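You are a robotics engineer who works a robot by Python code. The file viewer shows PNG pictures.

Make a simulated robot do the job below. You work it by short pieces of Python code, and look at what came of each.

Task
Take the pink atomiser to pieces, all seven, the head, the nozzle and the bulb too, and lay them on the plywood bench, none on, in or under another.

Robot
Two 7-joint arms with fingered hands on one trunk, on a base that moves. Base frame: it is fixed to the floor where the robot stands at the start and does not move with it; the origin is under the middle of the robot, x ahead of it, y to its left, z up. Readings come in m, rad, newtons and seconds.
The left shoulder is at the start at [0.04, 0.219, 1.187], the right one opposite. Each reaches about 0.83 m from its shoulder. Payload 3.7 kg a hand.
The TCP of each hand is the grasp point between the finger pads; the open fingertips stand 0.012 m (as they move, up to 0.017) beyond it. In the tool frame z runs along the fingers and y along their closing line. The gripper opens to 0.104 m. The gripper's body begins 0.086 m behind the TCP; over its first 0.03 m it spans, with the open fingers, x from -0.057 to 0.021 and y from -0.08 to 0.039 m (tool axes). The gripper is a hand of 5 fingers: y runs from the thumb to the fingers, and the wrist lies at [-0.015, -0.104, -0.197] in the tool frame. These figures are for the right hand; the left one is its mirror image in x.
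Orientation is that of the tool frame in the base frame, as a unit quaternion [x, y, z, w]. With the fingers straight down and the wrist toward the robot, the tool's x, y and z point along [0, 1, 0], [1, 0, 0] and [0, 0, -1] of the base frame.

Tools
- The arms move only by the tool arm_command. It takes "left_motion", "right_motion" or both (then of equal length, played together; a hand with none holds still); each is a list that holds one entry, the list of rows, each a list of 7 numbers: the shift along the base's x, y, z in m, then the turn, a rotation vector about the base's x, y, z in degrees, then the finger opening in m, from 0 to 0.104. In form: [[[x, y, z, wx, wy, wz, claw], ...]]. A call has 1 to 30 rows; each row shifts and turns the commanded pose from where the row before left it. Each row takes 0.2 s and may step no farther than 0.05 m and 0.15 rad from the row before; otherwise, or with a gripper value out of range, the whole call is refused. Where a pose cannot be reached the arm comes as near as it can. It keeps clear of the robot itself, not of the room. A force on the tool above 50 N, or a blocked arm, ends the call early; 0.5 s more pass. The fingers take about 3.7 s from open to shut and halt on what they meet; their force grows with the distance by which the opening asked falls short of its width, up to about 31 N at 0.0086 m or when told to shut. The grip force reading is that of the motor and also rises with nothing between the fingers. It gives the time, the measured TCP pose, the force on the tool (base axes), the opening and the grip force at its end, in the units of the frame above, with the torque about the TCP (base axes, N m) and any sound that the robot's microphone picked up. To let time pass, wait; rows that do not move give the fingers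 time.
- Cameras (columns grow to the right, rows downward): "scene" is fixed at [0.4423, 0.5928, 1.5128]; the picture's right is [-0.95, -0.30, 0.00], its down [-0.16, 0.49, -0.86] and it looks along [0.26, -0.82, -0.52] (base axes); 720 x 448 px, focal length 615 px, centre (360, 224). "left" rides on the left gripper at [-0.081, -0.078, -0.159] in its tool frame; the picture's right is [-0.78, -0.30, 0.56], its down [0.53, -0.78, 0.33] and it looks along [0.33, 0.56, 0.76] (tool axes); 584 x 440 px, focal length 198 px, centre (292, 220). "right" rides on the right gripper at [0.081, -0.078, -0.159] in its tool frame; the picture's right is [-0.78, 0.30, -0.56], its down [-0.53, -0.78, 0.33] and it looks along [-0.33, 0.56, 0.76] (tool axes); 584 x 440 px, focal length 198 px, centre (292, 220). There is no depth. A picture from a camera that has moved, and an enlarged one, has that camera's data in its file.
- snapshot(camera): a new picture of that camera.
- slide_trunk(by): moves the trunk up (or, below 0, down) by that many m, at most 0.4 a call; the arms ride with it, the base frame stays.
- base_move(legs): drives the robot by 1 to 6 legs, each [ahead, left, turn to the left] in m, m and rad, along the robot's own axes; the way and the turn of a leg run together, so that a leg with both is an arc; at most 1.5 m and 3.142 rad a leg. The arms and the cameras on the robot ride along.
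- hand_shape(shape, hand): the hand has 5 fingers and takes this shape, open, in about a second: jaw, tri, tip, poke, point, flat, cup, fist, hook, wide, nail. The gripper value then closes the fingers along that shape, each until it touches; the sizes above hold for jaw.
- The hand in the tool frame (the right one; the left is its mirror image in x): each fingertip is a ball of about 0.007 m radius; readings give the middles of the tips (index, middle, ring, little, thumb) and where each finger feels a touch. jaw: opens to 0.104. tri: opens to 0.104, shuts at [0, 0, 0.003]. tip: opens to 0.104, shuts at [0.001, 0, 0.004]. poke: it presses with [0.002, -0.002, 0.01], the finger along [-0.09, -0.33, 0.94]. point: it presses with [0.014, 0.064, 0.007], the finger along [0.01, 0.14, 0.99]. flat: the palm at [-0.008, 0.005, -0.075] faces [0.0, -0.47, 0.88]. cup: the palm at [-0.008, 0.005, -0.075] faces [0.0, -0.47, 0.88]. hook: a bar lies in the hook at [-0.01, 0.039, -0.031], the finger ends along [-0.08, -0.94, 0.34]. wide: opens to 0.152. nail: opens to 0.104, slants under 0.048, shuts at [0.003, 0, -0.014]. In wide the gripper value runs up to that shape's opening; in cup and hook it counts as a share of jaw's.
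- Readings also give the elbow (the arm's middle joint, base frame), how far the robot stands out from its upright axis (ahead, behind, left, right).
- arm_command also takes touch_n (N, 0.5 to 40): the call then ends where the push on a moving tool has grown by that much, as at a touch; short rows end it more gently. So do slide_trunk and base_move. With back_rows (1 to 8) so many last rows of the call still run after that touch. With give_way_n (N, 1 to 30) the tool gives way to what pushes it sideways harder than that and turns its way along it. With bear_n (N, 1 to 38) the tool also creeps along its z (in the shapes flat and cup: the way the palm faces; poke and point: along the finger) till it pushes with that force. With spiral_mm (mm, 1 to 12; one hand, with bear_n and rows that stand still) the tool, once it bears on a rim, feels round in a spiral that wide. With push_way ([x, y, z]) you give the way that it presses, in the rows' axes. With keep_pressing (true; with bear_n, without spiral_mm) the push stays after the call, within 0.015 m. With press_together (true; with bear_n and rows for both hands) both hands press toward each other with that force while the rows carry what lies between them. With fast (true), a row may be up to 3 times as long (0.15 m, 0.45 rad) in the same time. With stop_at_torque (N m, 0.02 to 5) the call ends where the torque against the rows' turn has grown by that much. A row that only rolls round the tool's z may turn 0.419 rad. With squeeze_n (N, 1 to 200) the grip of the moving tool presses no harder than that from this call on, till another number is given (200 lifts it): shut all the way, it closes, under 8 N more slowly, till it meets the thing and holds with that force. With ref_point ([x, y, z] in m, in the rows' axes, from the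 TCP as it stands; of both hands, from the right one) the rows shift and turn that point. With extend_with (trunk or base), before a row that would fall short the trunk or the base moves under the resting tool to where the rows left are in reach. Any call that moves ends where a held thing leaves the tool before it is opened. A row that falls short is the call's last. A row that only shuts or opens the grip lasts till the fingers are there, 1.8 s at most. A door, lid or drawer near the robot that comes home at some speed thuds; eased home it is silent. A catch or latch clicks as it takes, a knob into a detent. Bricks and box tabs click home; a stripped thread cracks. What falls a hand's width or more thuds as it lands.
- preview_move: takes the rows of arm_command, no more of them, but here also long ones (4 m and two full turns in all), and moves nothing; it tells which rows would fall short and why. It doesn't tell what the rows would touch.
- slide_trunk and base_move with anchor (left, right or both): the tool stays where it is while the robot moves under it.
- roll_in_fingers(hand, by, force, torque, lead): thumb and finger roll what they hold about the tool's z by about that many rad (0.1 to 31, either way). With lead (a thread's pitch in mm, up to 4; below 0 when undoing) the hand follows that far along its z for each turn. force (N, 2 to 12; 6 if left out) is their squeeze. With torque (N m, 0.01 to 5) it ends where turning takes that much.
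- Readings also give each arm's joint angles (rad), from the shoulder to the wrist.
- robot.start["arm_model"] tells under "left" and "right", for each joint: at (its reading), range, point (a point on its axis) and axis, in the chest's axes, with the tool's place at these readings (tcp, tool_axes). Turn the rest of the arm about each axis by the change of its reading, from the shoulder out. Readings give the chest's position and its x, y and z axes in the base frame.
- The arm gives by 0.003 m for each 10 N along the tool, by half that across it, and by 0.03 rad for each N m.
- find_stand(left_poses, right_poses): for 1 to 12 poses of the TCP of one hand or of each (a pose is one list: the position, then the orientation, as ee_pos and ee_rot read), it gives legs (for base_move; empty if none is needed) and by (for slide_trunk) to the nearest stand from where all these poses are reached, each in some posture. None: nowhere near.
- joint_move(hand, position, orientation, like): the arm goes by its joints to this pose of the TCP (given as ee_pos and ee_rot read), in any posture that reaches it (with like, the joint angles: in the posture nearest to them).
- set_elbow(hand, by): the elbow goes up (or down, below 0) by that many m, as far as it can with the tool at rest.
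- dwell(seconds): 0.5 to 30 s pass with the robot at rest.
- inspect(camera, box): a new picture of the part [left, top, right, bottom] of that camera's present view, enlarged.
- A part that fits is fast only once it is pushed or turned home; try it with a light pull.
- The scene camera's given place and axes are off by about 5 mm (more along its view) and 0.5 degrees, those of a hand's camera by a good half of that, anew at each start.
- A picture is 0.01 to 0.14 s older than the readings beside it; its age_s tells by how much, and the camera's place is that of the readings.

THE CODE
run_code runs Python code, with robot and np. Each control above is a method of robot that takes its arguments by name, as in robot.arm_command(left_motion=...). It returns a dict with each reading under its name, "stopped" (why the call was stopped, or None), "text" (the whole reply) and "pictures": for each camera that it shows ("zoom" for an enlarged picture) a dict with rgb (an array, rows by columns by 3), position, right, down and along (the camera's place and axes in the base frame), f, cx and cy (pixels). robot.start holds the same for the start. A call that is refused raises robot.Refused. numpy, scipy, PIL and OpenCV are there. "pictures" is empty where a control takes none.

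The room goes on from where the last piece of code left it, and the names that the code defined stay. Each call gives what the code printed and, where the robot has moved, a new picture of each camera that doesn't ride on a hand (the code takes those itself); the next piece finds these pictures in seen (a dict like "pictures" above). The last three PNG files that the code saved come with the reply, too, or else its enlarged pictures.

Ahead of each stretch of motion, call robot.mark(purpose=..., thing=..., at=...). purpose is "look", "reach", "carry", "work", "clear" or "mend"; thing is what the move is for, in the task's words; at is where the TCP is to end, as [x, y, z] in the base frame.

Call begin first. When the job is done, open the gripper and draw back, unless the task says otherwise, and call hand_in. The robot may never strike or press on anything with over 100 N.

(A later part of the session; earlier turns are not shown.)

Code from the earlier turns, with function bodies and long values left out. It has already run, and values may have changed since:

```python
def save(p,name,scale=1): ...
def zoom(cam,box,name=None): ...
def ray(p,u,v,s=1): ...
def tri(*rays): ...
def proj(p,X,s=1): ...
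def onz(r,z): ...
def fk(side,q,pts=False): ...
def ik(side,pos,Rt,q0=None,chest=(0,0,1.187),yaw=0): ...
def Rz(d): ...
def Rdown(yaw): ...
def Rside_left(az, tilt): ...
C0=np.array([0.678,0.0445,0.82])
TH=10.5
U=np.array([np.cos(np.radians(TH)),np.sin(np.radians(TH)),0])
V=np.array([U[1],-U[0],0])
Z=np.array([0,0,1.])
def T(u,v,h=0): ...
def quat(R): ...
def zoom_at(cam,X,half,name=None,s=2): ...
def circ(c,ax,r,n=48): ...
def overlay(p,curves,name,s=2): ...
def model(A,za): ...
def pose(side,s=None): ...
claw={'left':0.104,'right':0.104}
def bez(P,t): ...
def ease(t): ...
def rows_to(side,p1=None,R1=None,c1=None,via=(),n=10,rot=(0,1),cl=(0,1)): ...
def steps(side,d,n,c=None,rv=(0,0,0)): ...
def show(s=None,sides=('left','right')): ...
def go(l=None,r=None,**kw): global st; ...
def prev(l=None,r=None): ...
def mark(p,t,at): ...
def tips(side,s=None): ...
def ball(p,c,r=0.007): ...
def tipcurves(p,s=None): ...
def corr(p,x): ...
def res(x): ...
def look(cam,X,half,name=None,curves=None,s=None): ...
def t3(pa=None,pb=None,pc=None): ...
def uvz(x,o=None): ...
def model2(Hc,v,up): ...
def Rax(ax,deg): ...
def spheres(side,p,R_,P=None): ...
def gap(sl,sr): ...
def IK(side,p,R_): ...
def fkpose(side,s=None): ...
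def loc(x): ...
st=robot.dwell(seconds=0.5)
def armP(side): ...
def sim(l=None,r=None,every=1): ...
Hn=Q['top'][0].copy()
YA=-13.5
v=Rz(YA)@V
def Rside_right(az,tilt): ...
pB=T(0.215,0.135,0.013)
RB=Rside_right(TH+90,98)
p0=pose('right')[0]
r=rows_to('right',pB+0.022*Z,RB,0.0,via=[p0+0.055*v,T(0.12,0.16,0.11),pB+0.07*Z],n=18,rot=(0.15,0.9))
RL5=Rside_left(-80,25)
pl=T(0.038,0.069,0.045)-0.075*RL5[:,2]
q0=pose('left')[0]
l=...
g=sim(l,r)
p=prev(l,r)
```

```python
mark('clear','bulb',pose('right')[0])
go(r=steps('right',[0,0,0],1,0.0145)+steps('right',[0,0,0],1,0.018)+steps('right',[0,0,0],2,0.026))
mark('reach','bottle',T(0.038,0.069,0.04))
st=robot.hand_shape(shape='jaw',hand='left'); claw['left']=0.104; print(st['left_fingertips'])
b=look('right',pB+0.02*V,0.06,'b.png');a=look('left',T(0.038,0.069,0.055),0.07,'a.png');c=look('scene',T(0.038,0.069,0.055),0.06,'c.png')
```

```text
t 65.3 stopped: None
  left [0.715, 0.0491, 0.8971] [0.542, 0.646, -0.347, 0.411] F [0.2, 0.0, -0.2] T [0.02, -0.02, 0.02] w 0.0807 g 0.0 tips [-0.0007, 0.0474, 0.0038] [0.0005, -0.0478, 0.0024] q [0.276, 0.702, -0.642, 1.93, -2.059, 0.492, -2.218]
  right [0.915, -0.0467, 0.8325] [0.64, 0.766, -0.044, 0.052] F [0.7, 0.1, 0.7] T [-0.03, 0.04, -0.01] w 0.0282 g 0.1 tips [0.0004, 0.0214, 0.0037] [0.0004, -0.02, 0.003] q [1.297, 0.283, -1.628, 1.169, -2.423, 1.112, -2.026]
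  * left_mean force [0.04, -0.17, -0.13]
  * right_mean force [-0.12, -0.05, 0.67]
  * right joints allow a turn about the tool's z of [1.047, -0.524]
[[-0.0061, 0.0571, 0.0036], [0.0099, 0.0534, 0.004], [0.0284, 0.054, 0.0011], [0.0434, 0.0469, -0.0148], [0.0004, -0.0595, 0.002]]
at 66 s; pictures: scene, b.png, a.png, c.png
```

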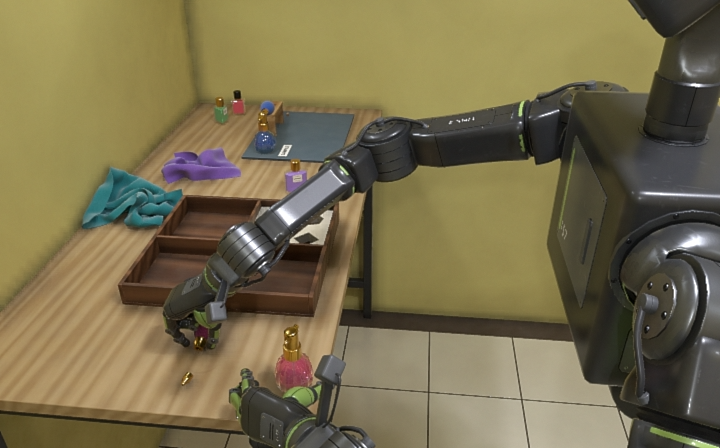

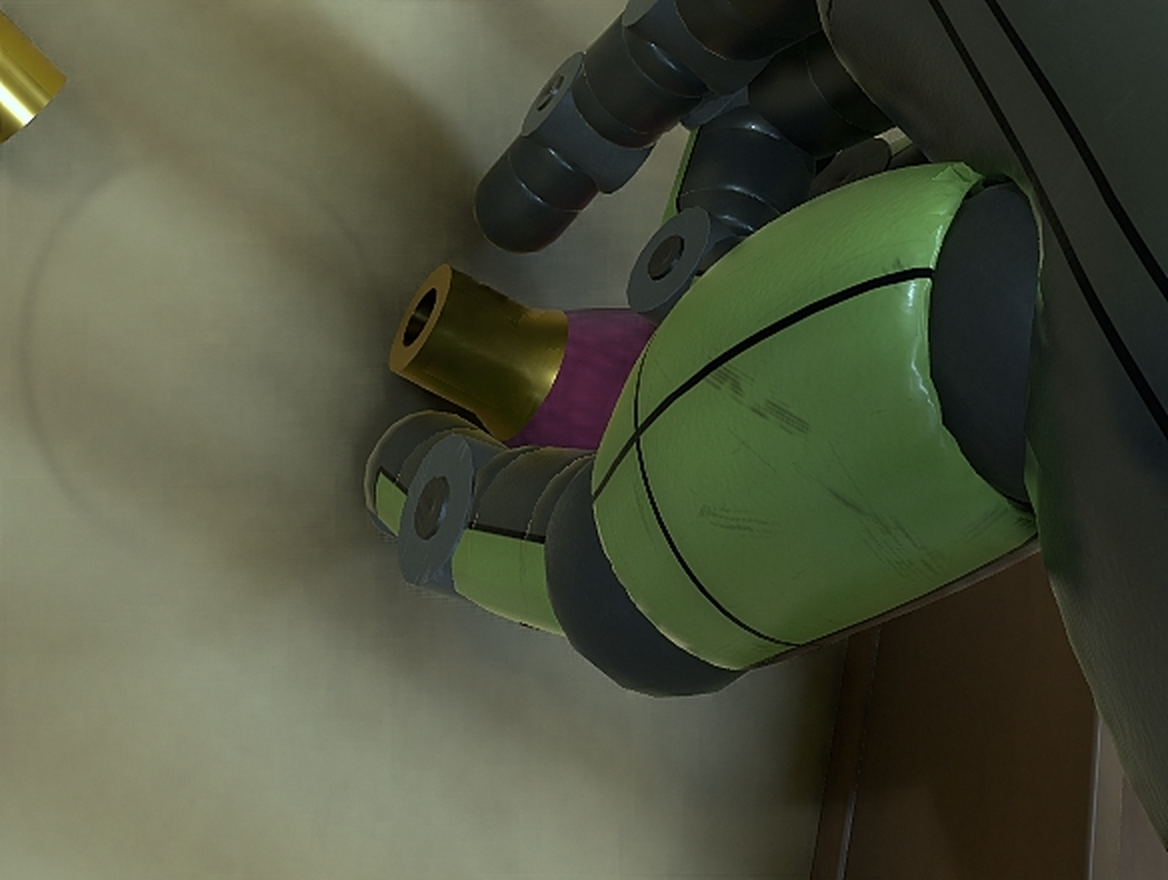

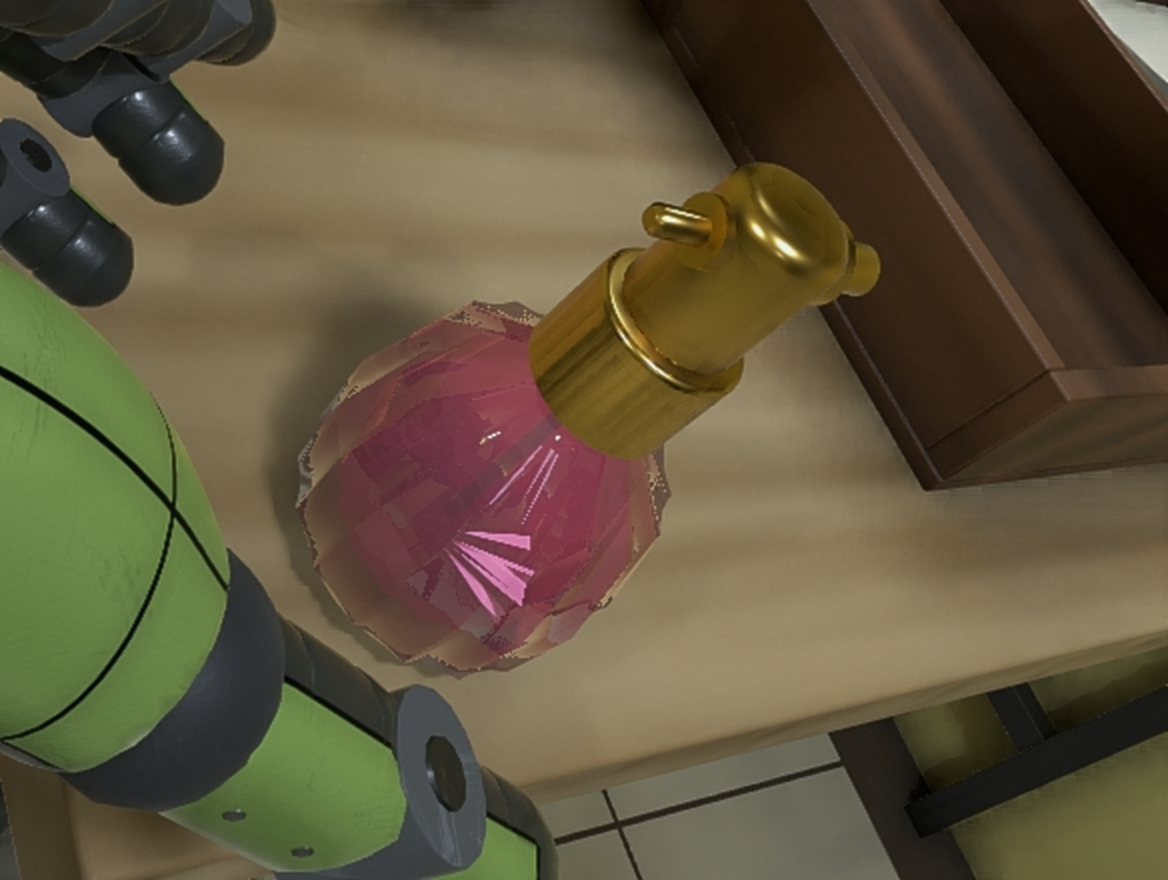

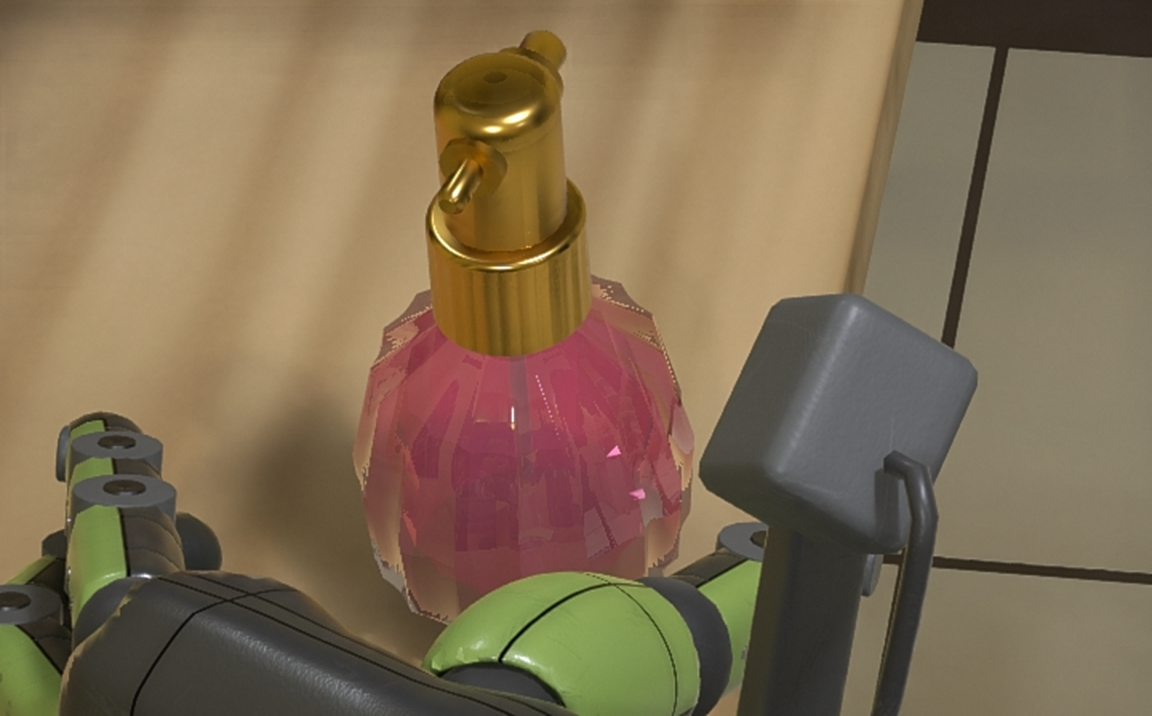

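```python
for nm,pa_,pc_,zz in (('top',(797,217),(497,90),0.928),('sp',(654,218),(450,203),0.92),('ct',(678,321),(506,215),0.899),('cb',(595,385),(512,300),0.881),('body',(483,487),(523,452),0.848),('sp2',(857,268),(544,50),0.92)):
    x,e=t3(pa_,None,pc_); print(nm,uvz(x,C0).round(1),e,uvz(onz(ray(a,*pa_,2),zz),C0).round(1),uvz(onz(ray(c,*pc_,1.6),zz),C0).round(1))
BA=onz(ray(a,678,321,2),0.899); BA[2]=0.82
prof=[(0.0,0.018),(0.008,0.0245),(0.017,0.0285),(0.027,0.0295),(0.037,0.028),(0.047,0.0235),(0.056,0.016),(0.061,0.0133),(0.079,0.0133)]
cv=[circ(BA+h*Z,Z,r_) for h,r_ in prof]
overlay(a,cv,'a.png',2); overlay(c,cv,'c.png',1.6)
```

```text
top [ 42.6  72.9 105.6] [0.3, 0.3] [ 40.8  68.7 108. ] [ 41.7  70.5 108. ]
sp [46.3 52.2 99.1] [0.4, 0.4] [ 45.6  50.3 100. ] [ 46.   51.8 100. ]
ct [42.7 73.6 77.9] [0.1, 0.1] [42.1 72.  79. ] [42.4 72.6 79. ]
cb [42.9 73.1 58.5] [0.8, 0.8] [41.5 69.  61. ] [42.2 71.5 61. ]
body [43.  74.3 22.9] [0.2, 0.2] [40.6 69.2 28. ] [41.7 69.5 28. ]
sp2 [39.1 92.1 98.2] [0.3, 0.3] [ 38.   88.7 100. ] [ 38.4  90.3 100. ]
at 66 s; pictures: a.png, c.png
```

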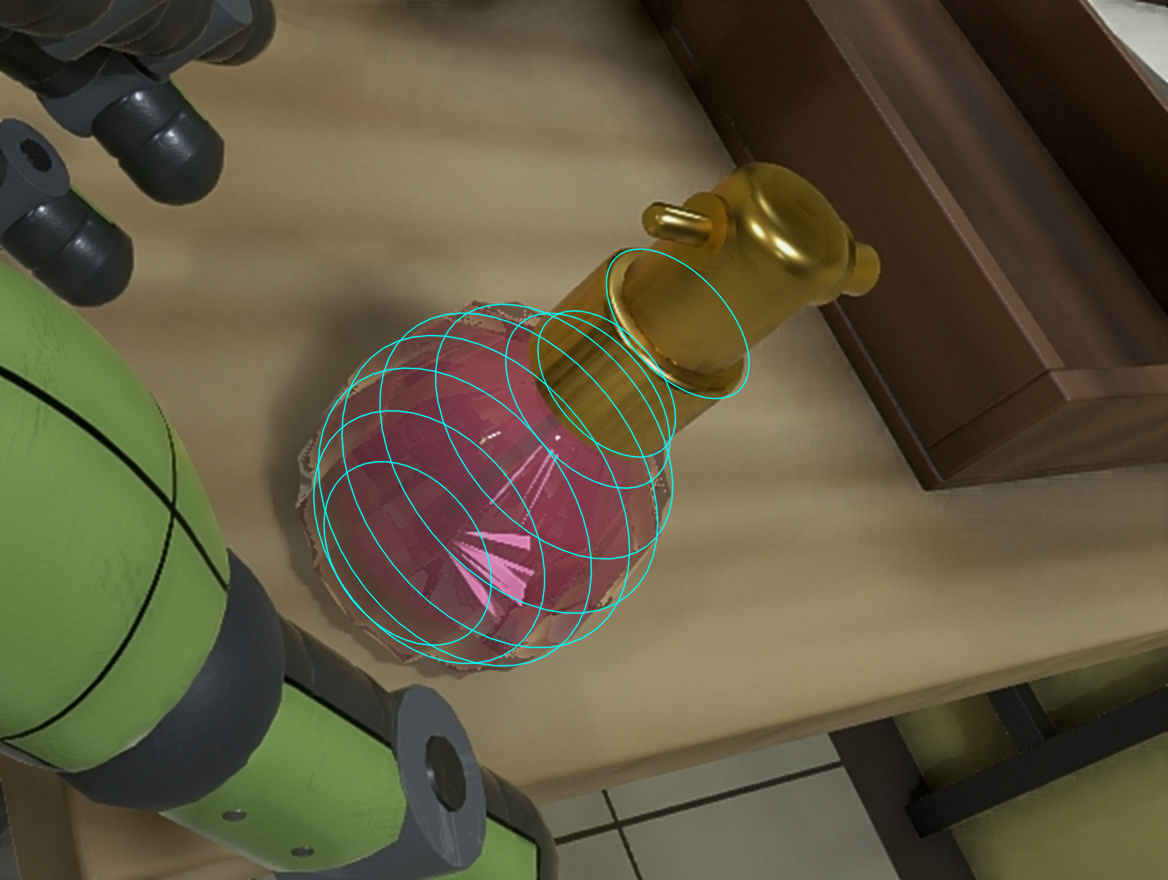

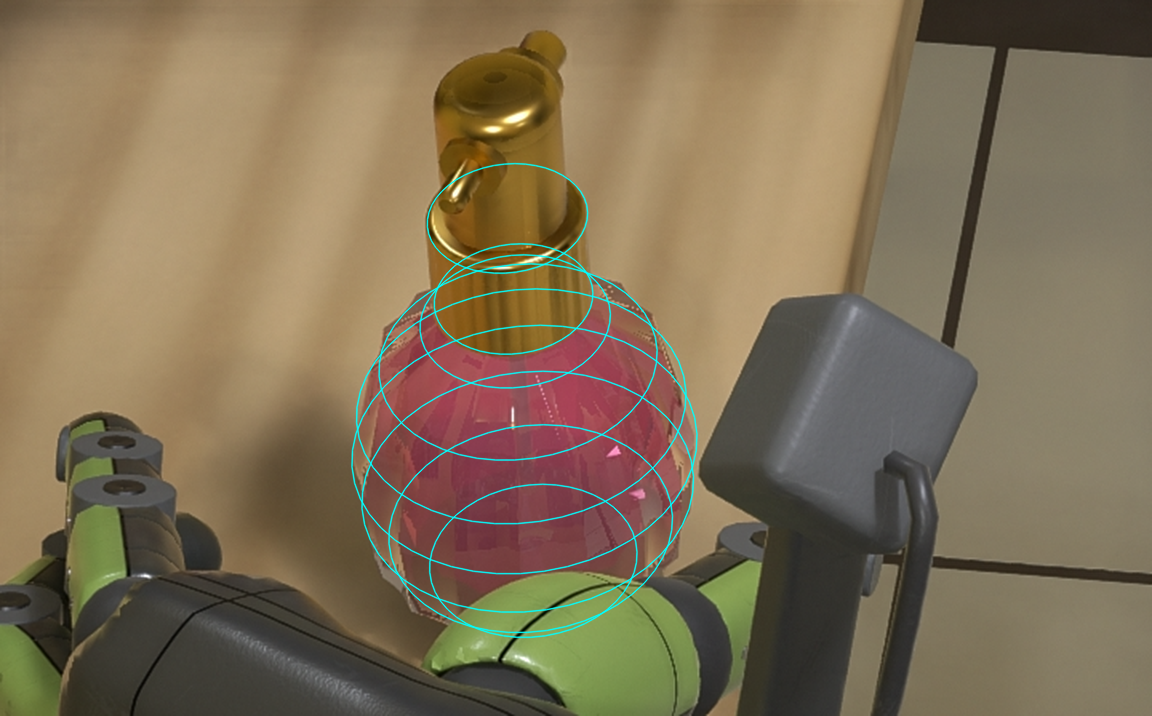

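```python
BA=T(0.042,0.0715,0)
YA=-11; v=Rz(YA)@V; u=Rz(YA)@U; Hn=BA+0.1*Z
RH=Rside_right(TH+YA+90,42)
for az in (-80,-90,-97):
  for tau in (27,30):
    Ra=Rside_left(az,tau); pa=BA+0.041*Z; q,e,P=IK('left',pa,Ra); sl=spheres('left',pa,Ra,P)
    out=[]
    for Rb,pb in [(RH,Hn)]+[(Rdown(y),BA+0.074*Z) for y in (30,40,50)]:
        q2,e2,P2=IK('right',pb,Rb); out.append((gap(sl,spheres('right',pb,Rb,P2)),round(e2,3),q2[4:].round(2)))
    print(az,tau,q.round(2),round(e,3),out)
```

```text
-80 27 [ 0.27  0.45 -0.69  1.81 -2.33  0.55 -2.17] 0.0 [((0.097, (5, 5)), np.float64(0.001), array([-2.81,  0.96, -1.37])), ((0.022, (0, 0)), np.float64(0.0), array([-2.44,  1.26, -1.89])), ((0.04, (0, 0)), np.float64(0.0), array([-2.37,  1.11, -2.08])), ((0.046, (5, 5)), np.float64(0.0), array([-2.27,  0.98, -2.3 ]))]
-80 30 [ 0.28  0.44 -0.68  1.83 -2.4   0.61 -2.14] 0.0 [((0.094, (5, 5)), np.float64(0.001), array([-2.81,  0.96, -1.37])), ((0.013, (0, 0)), np.float64(0.0), array([-2.44,  1.26, -1.89])), ((0.03, (0, 0)), np.float64(0.0), array([-2.37,  1.11, -2.08])), ((0.041, (5, 5)), np.float64(0.0), array([-2.27,  0.98, -2.3 ]))]
-90 27 [ 0.42  0.52 -0.79  1.7  -1.88  0.54 -2.52] 0.0 [((0.095, (5, 5)), np.float64(0.001), array([-2.81,  0.96, -1.37])), ((0.04, (0, 0)), np.float64(0.0), array([-2.44,  1.26, -1.89])), ((0.046, (5, 5)), np.float64(0.0), array([-2.37,  1.11, -2.08])), ((0.043, (5, 5)), np.float64(0.0), array([-2.27,  0.98, -2.3 ]))]
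-90 30 [ 0.44  0.52 -0.81  1.72 -1.99  0.57 -2.43] 0.0 [((0.092, (5, 5)), np.float64(0.001), array([-2.81,  0.96, -1.37])), ((0.03, (0, 0)), np.float64(0.0), array([-2.44,  1.26, -1.89])), ((0.041, (5, 5)), np.float64(0.0), array([-2.37,  1.11, -2.08])), ((0.039, (5, 5)), np.float64(0.0), array([-2.27,  0.98, -2.3 ]))]
-97 27 [ 0.43  0.46 -0.71  1.61 -1.68  0.7  -2.79] 0.0 [((0.093, (5, 5)), np.float64(0.001), array([-2.81,  0.96, -1.37])), ((0.046, (5, 5)), np.float64(0.0), array([-2.44,  1.26, -1.89])), ((0.044, (5, 5)), np.float64(0.0), array([-2.37,  1.11, -2.08])), ((0.041, (5, 5)), np.float64(0.0), array([-2.27,  0.98, -2.3 ]))]
-97 30 [ 0.46  0.48 -0.76  1.63 -1.75  0.68 -2.71] 0.0 [((0.09, (5, 5)), np.float64(0.001), array([-2.81,  0.96, -1.37])), ((0.042, (5, 5)), np.float64(0.0), array([-2.44,  1.26, -1.89])), ((0.04, (5, 5)), np.float64(0.0), array([-2.37,  1.11, -2.08])), ((0.037, (5, 5)), np.float64(0.0), array([-2.27,  0.98, -2.3 ]))]
at 66 s; pictures: none, as the robot has not moved
```

```python
RL5=Rside_left(-88,29); fw=RL5[:,2]*[1,1,0]; fw/=np.linalg.norm(fw)
plB=BA+0.0418*Z+0.001*fw
l=rows_to('left',plB,RL5,0.074,via=[plB-0.035*RL5[:,2]],n=16,rot=(0,0.6))
pr=Hn-0.002*Z-0.036*RH[:,2]; p0=pose('right')[0]
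r=rows_to('right',pr,RH,0.032,via=[p0+0.08*Z,T(0.17,0.16,0.14),pr-0.06*RH[:,2]],n=16,rot=(0.2,0.9))
g=sim(l,r,3); p=prev(l,r)
if g>0.02 and 'every row' in p['text']:
    mark('reach','bottle and head',pr); go(l,r)
    a=look('left',Hn,0.05,'a.png');b=look('right',BA+0.06*Z,0.075,'b.png');c=look('scene',BA+0.07*Z,0.06,'c.png')
```

```text
gaps [(0.081, (5, 0)), (0.104, (5, 0)), (0.148, (0, 0)), (0.171, (0, 0)), (0.153, (5, 5)), (0.126, (5, 5))]
every row is in reach
left fingertips at the last pose, as now bent (base frame): [[0.789, -0.024, 0.866], [0.785, -0.016, 0.85], [0.786, -0.006, 0.837], [0.778, 0.015, 0.831], [0.672, -0.024, 0.861]]
right fingertips at the last pose, as now bent (base frame): [[0.754, -0.044, 0.94], [0.728, -0.087, 0.968], [0.725, -0.104, 0.961], [0.723, -0.116, 0.958], [0.712, -0.044, 0.941]]
t 69.8 stopped: None
  left [0.7334, -0.0205, 0.8612] [0.598, 0.621, -0.352, 0.364] F [0.5, -0.2, 1.1] T [0.01, 0.0, -0.06] w 0.0756 g 0.2 tips [-0.0058, 0.044, 0.0045] [0.0004, -0.0441, 0.0021] q [0.421, 0.527, -0.808, 1.751, -2.058, 0.543, -2.349]
  right [0.7322, -0.0458, 0.9412] [0.649, 0.644, 0.289, -0.284] F [0.1, -0.1, -0.4] T [0.02, -0.03, -0.01] w 0.0325 g 0.1 tips [0.0009, 0.0239, 0.004] [-0.0005, -0.0237, 0.0033] q [0.913, 0.904, -1.286, 2.224, -2.794, 0.88, -1.126]
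  * left joints allow a turn about the tool's z of [0.175, -5.934]
  * right joints allow a turn about the tool's z of [5.236, -2.618]
at 70 s; pictures: scene, a.png, b.png, c.png
```

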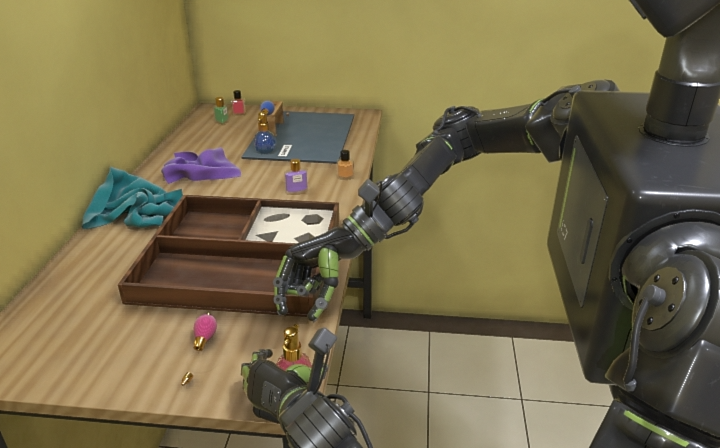

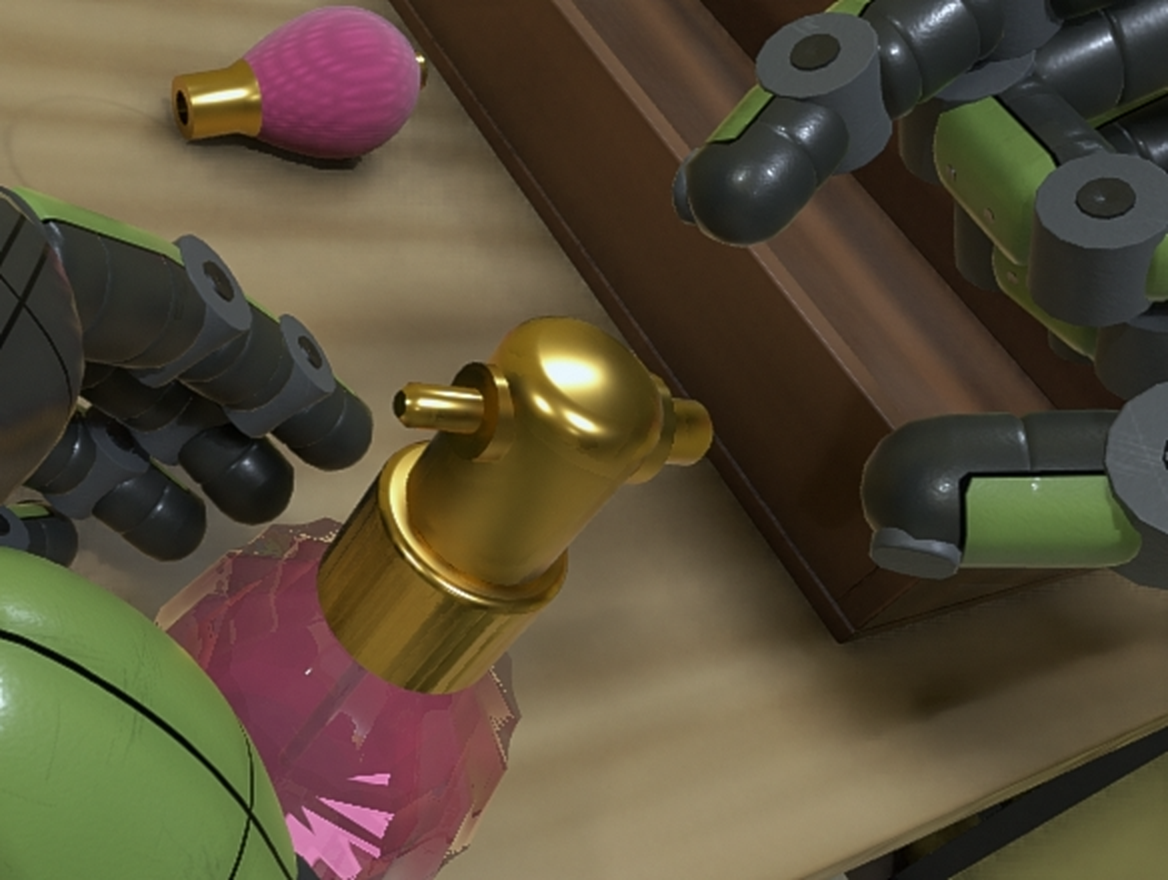

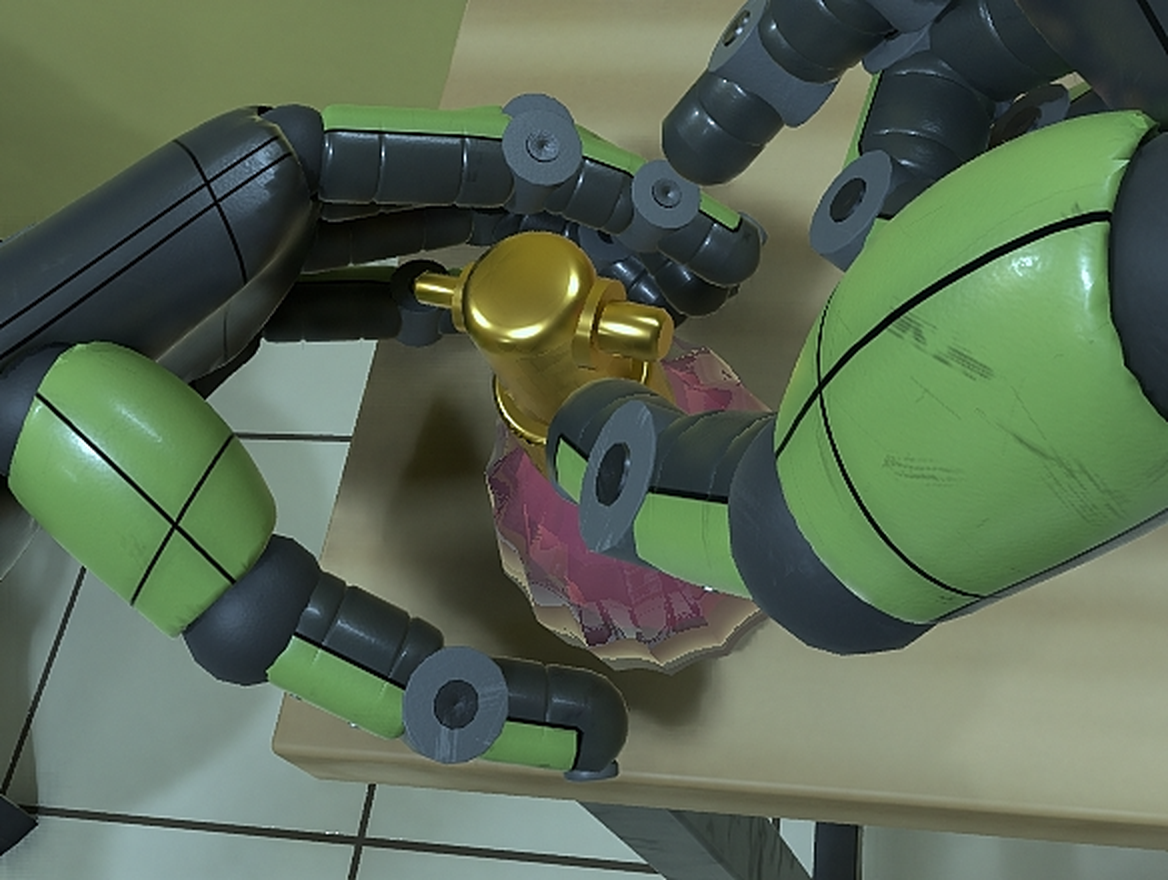

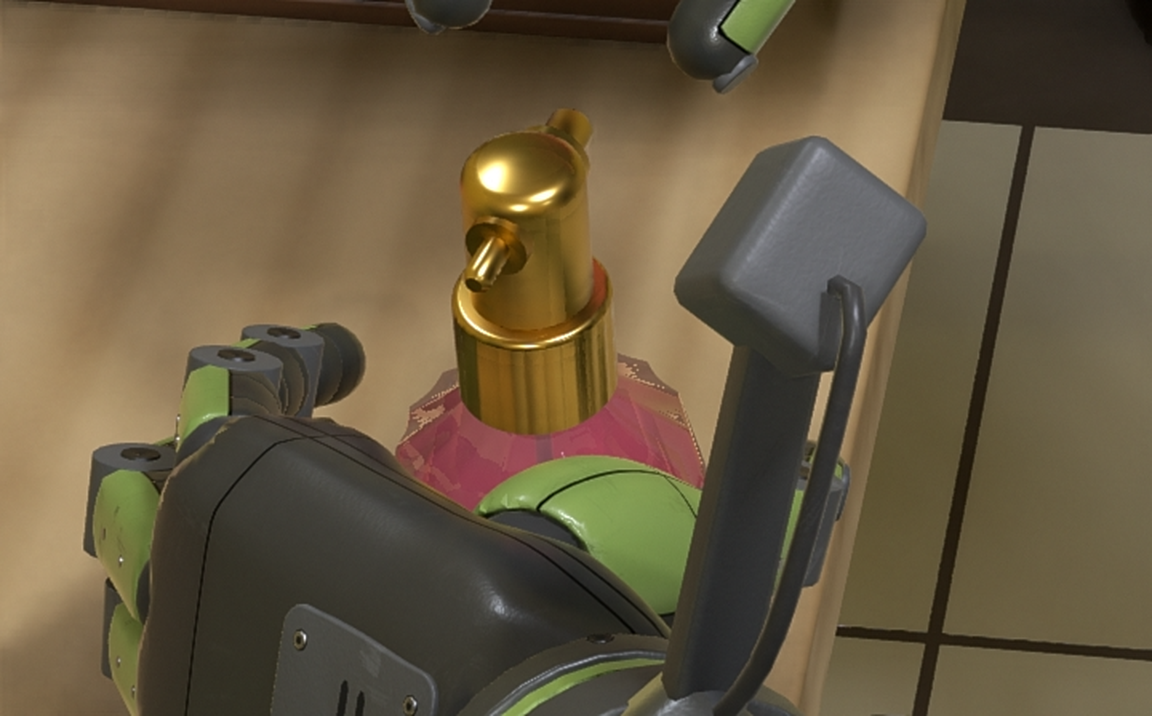

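```python
print(uvz(t3((402,405),(418,287),(478,283))[0],C0),uvz(t3((688,433),(664,335),(571,130))[0],C0))
mark('reach','bottle',plB)
go(steps('left',[0,0,0],1,0.06)+steps('left',[0,0,0],2,0.035),squeeze_n=20)
print(st['left_fingertips'])
a=look('left',Hn,0.05,'a.png');b=look('right',BA+0.06*Z,0.075,'b.png');c=look('scene',BA+0.07*Z,0.06,'c.png')
```

```text
[45.986  51.0662 98.7417] [38.7522 91.3821 97.6932]
t 71.8 stopped: None
  left [0.7336, -0.0204, 0.8615] [0.599, 0.621, -0.352, 0.364] F [-0.4, -0.3, -0.1] T [0.02, -0.07, -0.03] w 0.0438 g 20.3 tips [-0.0058, 0.0276, 0.0037] [-0.0011, -0.0284, 0.0034] q [0.421, 0.527, -0.808, 1.751, -2.058, 0.539, -2.353]
  right [0.7322, -0.0458, 0.9412] [0.649, 0.644, 0.289, -0.284] F [-0.2, 0.1, 0.5] T [-0.03, 0.02, 0.0] w 0.0325 g 0.0 tips [0.0009, 0.0239, 0.004] [-0.0005, -0.0237, 0.0033] q [0.913, 0.904, -1.286, 2.224, -2.794, 0.881, -1.126]
  * left_mean force [0.23, 0.08, 0.06]
  * left_touch [[-0.0044, 0.023, 0.0029], [0.0119, 0.0296, 0.0048], [0.0269, 0.0263, 0.0007], None, [0.0004, -0.0241, 0.0029]]
  * right_mean force [-0.01, 0.07, -0.07]
  * left joints allow a turn about the tool's z of [0.175, -5.934]
[[-0.0058, 0.0276, 0.0037], [0.0112, 0.0336, 0.004], [0.0292, 0.0319, 0.0004], [0.0429, 0.0268, -0.0115], [-0.0011, -0.0284, 0.0034]]
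at 72 s; pictures: scene, a.png, b.png, c.png
```

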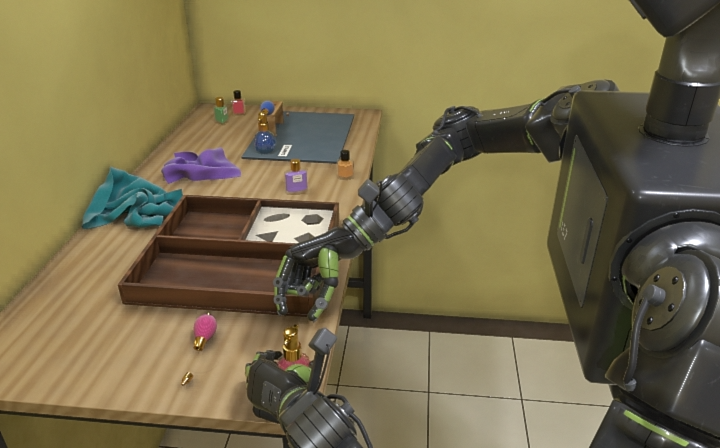

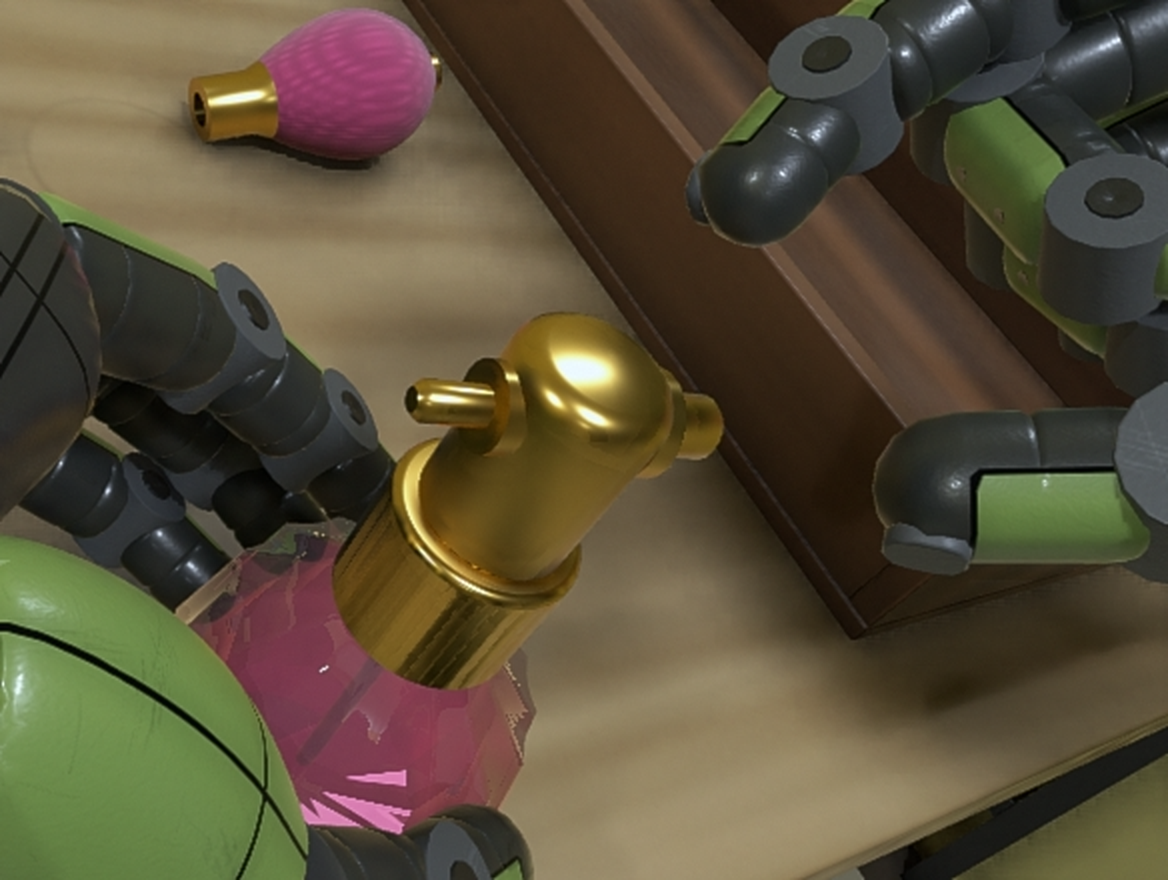

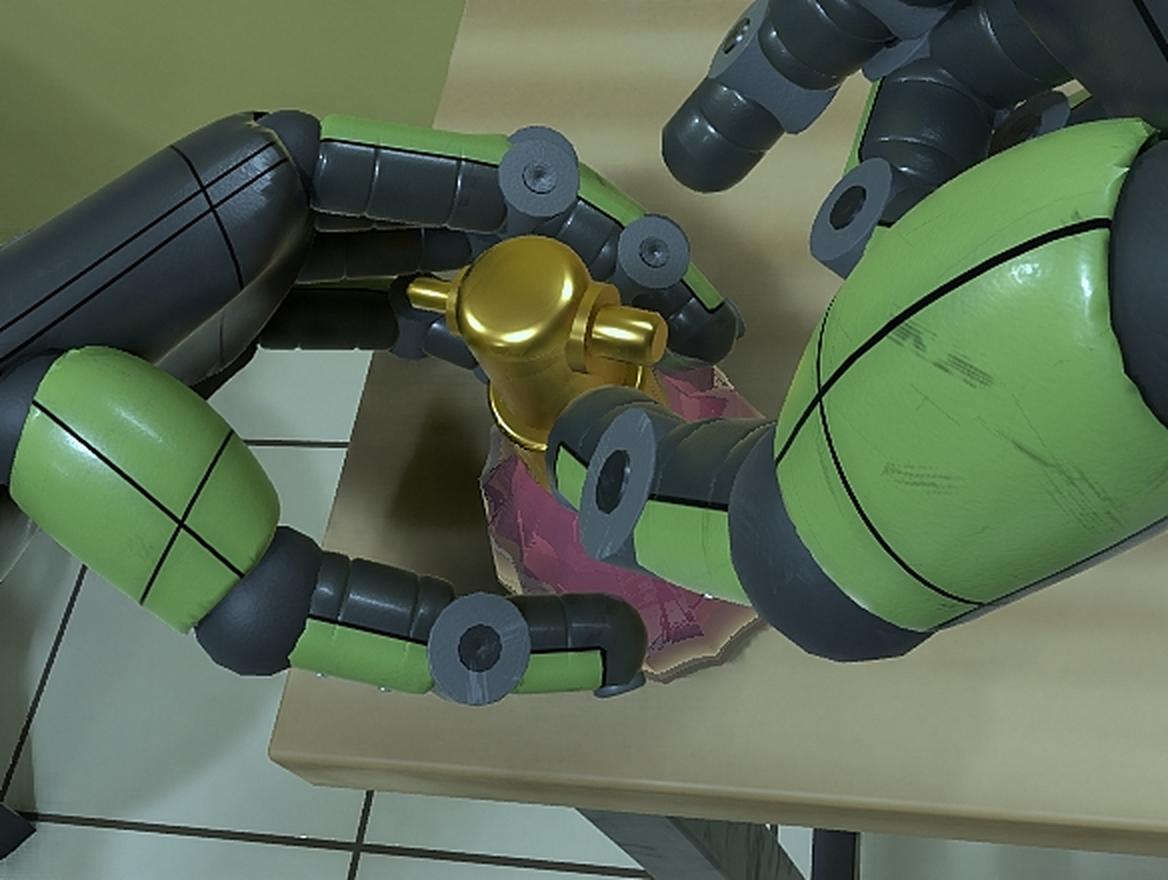

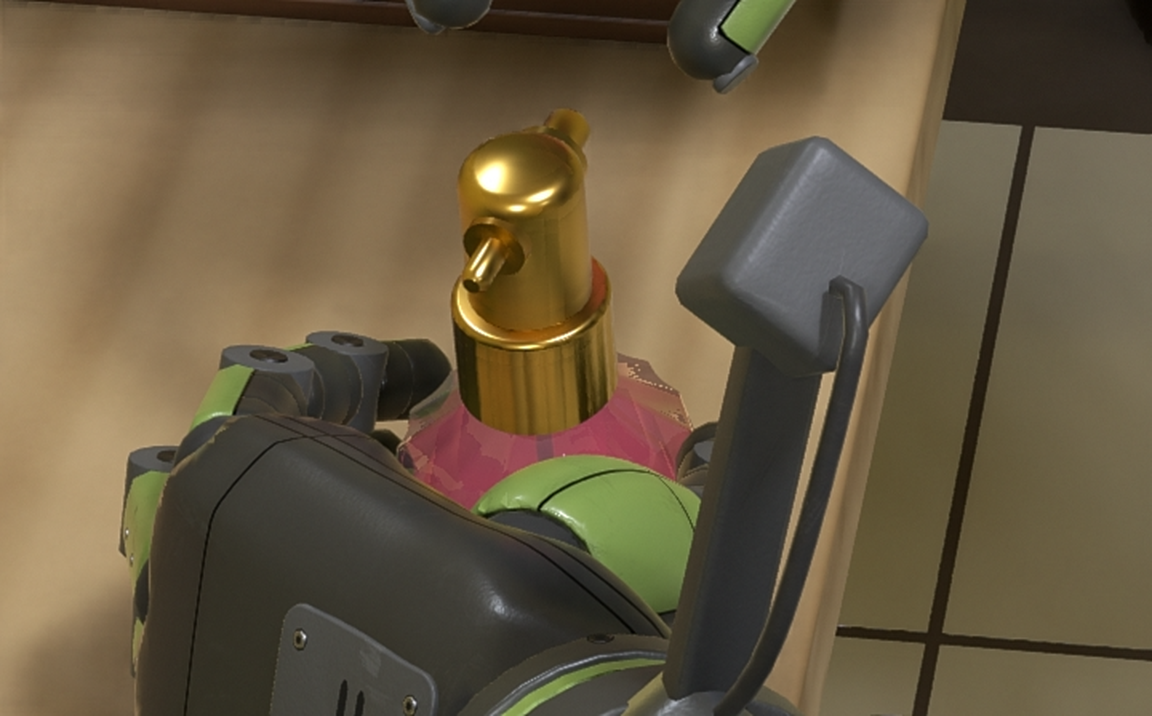

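```python
Q=dict(sp=t3((413,400),(412,292),(474,284)),sp2=t3((699,427),(658,338),(567,130)),ri=t3((759,187),(711,141),(450,-10)),rt=t3((943,490),(614,452),(709,40)))
for k,(x,e) in Q.items(): print(k,loc(x),e)
Hc=(Q['sp'][0]+Q['sp2'][0])/2; mid=(Q['ri'][0]+Q['rt'][0])/2; print(loc(Hc),loc(mid),loc((tips('right')[0]+tips('right')[4])/2))
d=Hc-0.0025*Z+0.001*u-mid; print(d@u,d@v,d[2])
if np.linalg.norm(d-0.033*RH[:,2])<0.008:
    mark('reach','head',pose('right')[0]+d)
    go(r=rows_to('right',pose('right')[0]+d,None,0.029,n=6))
    a=look('left',Hn,0.04,'a.png');b=look('right',Hn,0.04,'b.png');c=look('scene',Hn,0.04,'c.png')
```

```text
sp [ -0.2 -21.1  -0.1] [1.2, 1.6, 0.5]
sp2 [ 0.4 19.5 -0.8] [1.1, 1.5, 0.4]
ri [22.4 25.  19.6] [1.1, 1.6, 0.6]
rt [-23.6  26.3  18.6] [1.2, 2.0, 0.9]
[ 0.1 -0.8 -0.5] [-0.6 25.6 19.1] [ 0.2 24.8 18.9]
0.001717984529176793 -0.026422238104993476 -0.02205659382607006
t 74.0 stopped: None
  left [0.7333, -0.0203, 0.8614] [0.599, 0.62, -0.353, 0.364] F [0.9, -1.2, 2.7] T [0.01, -0.12, -0.05] w 0.0437 g 20.0 tips [-0.0058, 0.0276, 0.0037] [-0.0011, -0.0284, 0.0034] q [0.421, 0.527, -0.808, 1.752, -2.058, 0.541, -2.353]
  right [0.7343, -0.0195, 0.9202] [0.649, 0.644, 0.289, -0.284] F [-0.2, -0.8, 0.3] T [0.0, -0.01, 0.04] w 0.03 g 0.0 tips [0.0, 0.0219, 0.0042] [-0.0001, -0.0223, 0.0027] q [0.836, 0.791, -1.255, 2.149, -2.861, 0.906, -1.15]
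  * left_touch [[-0.0045, 0.0241, 0.0035], [0.0127, 0.0286, 0.0052], [0.0273, 0.0261, 0.0011], None, [-0.0002, -0.0242, 0.0023]]
  * right joints allow a turn about the tool's z of [5.585, -2.618]
at 74 s; pictures: scene, a.png, b.png, c.png
```

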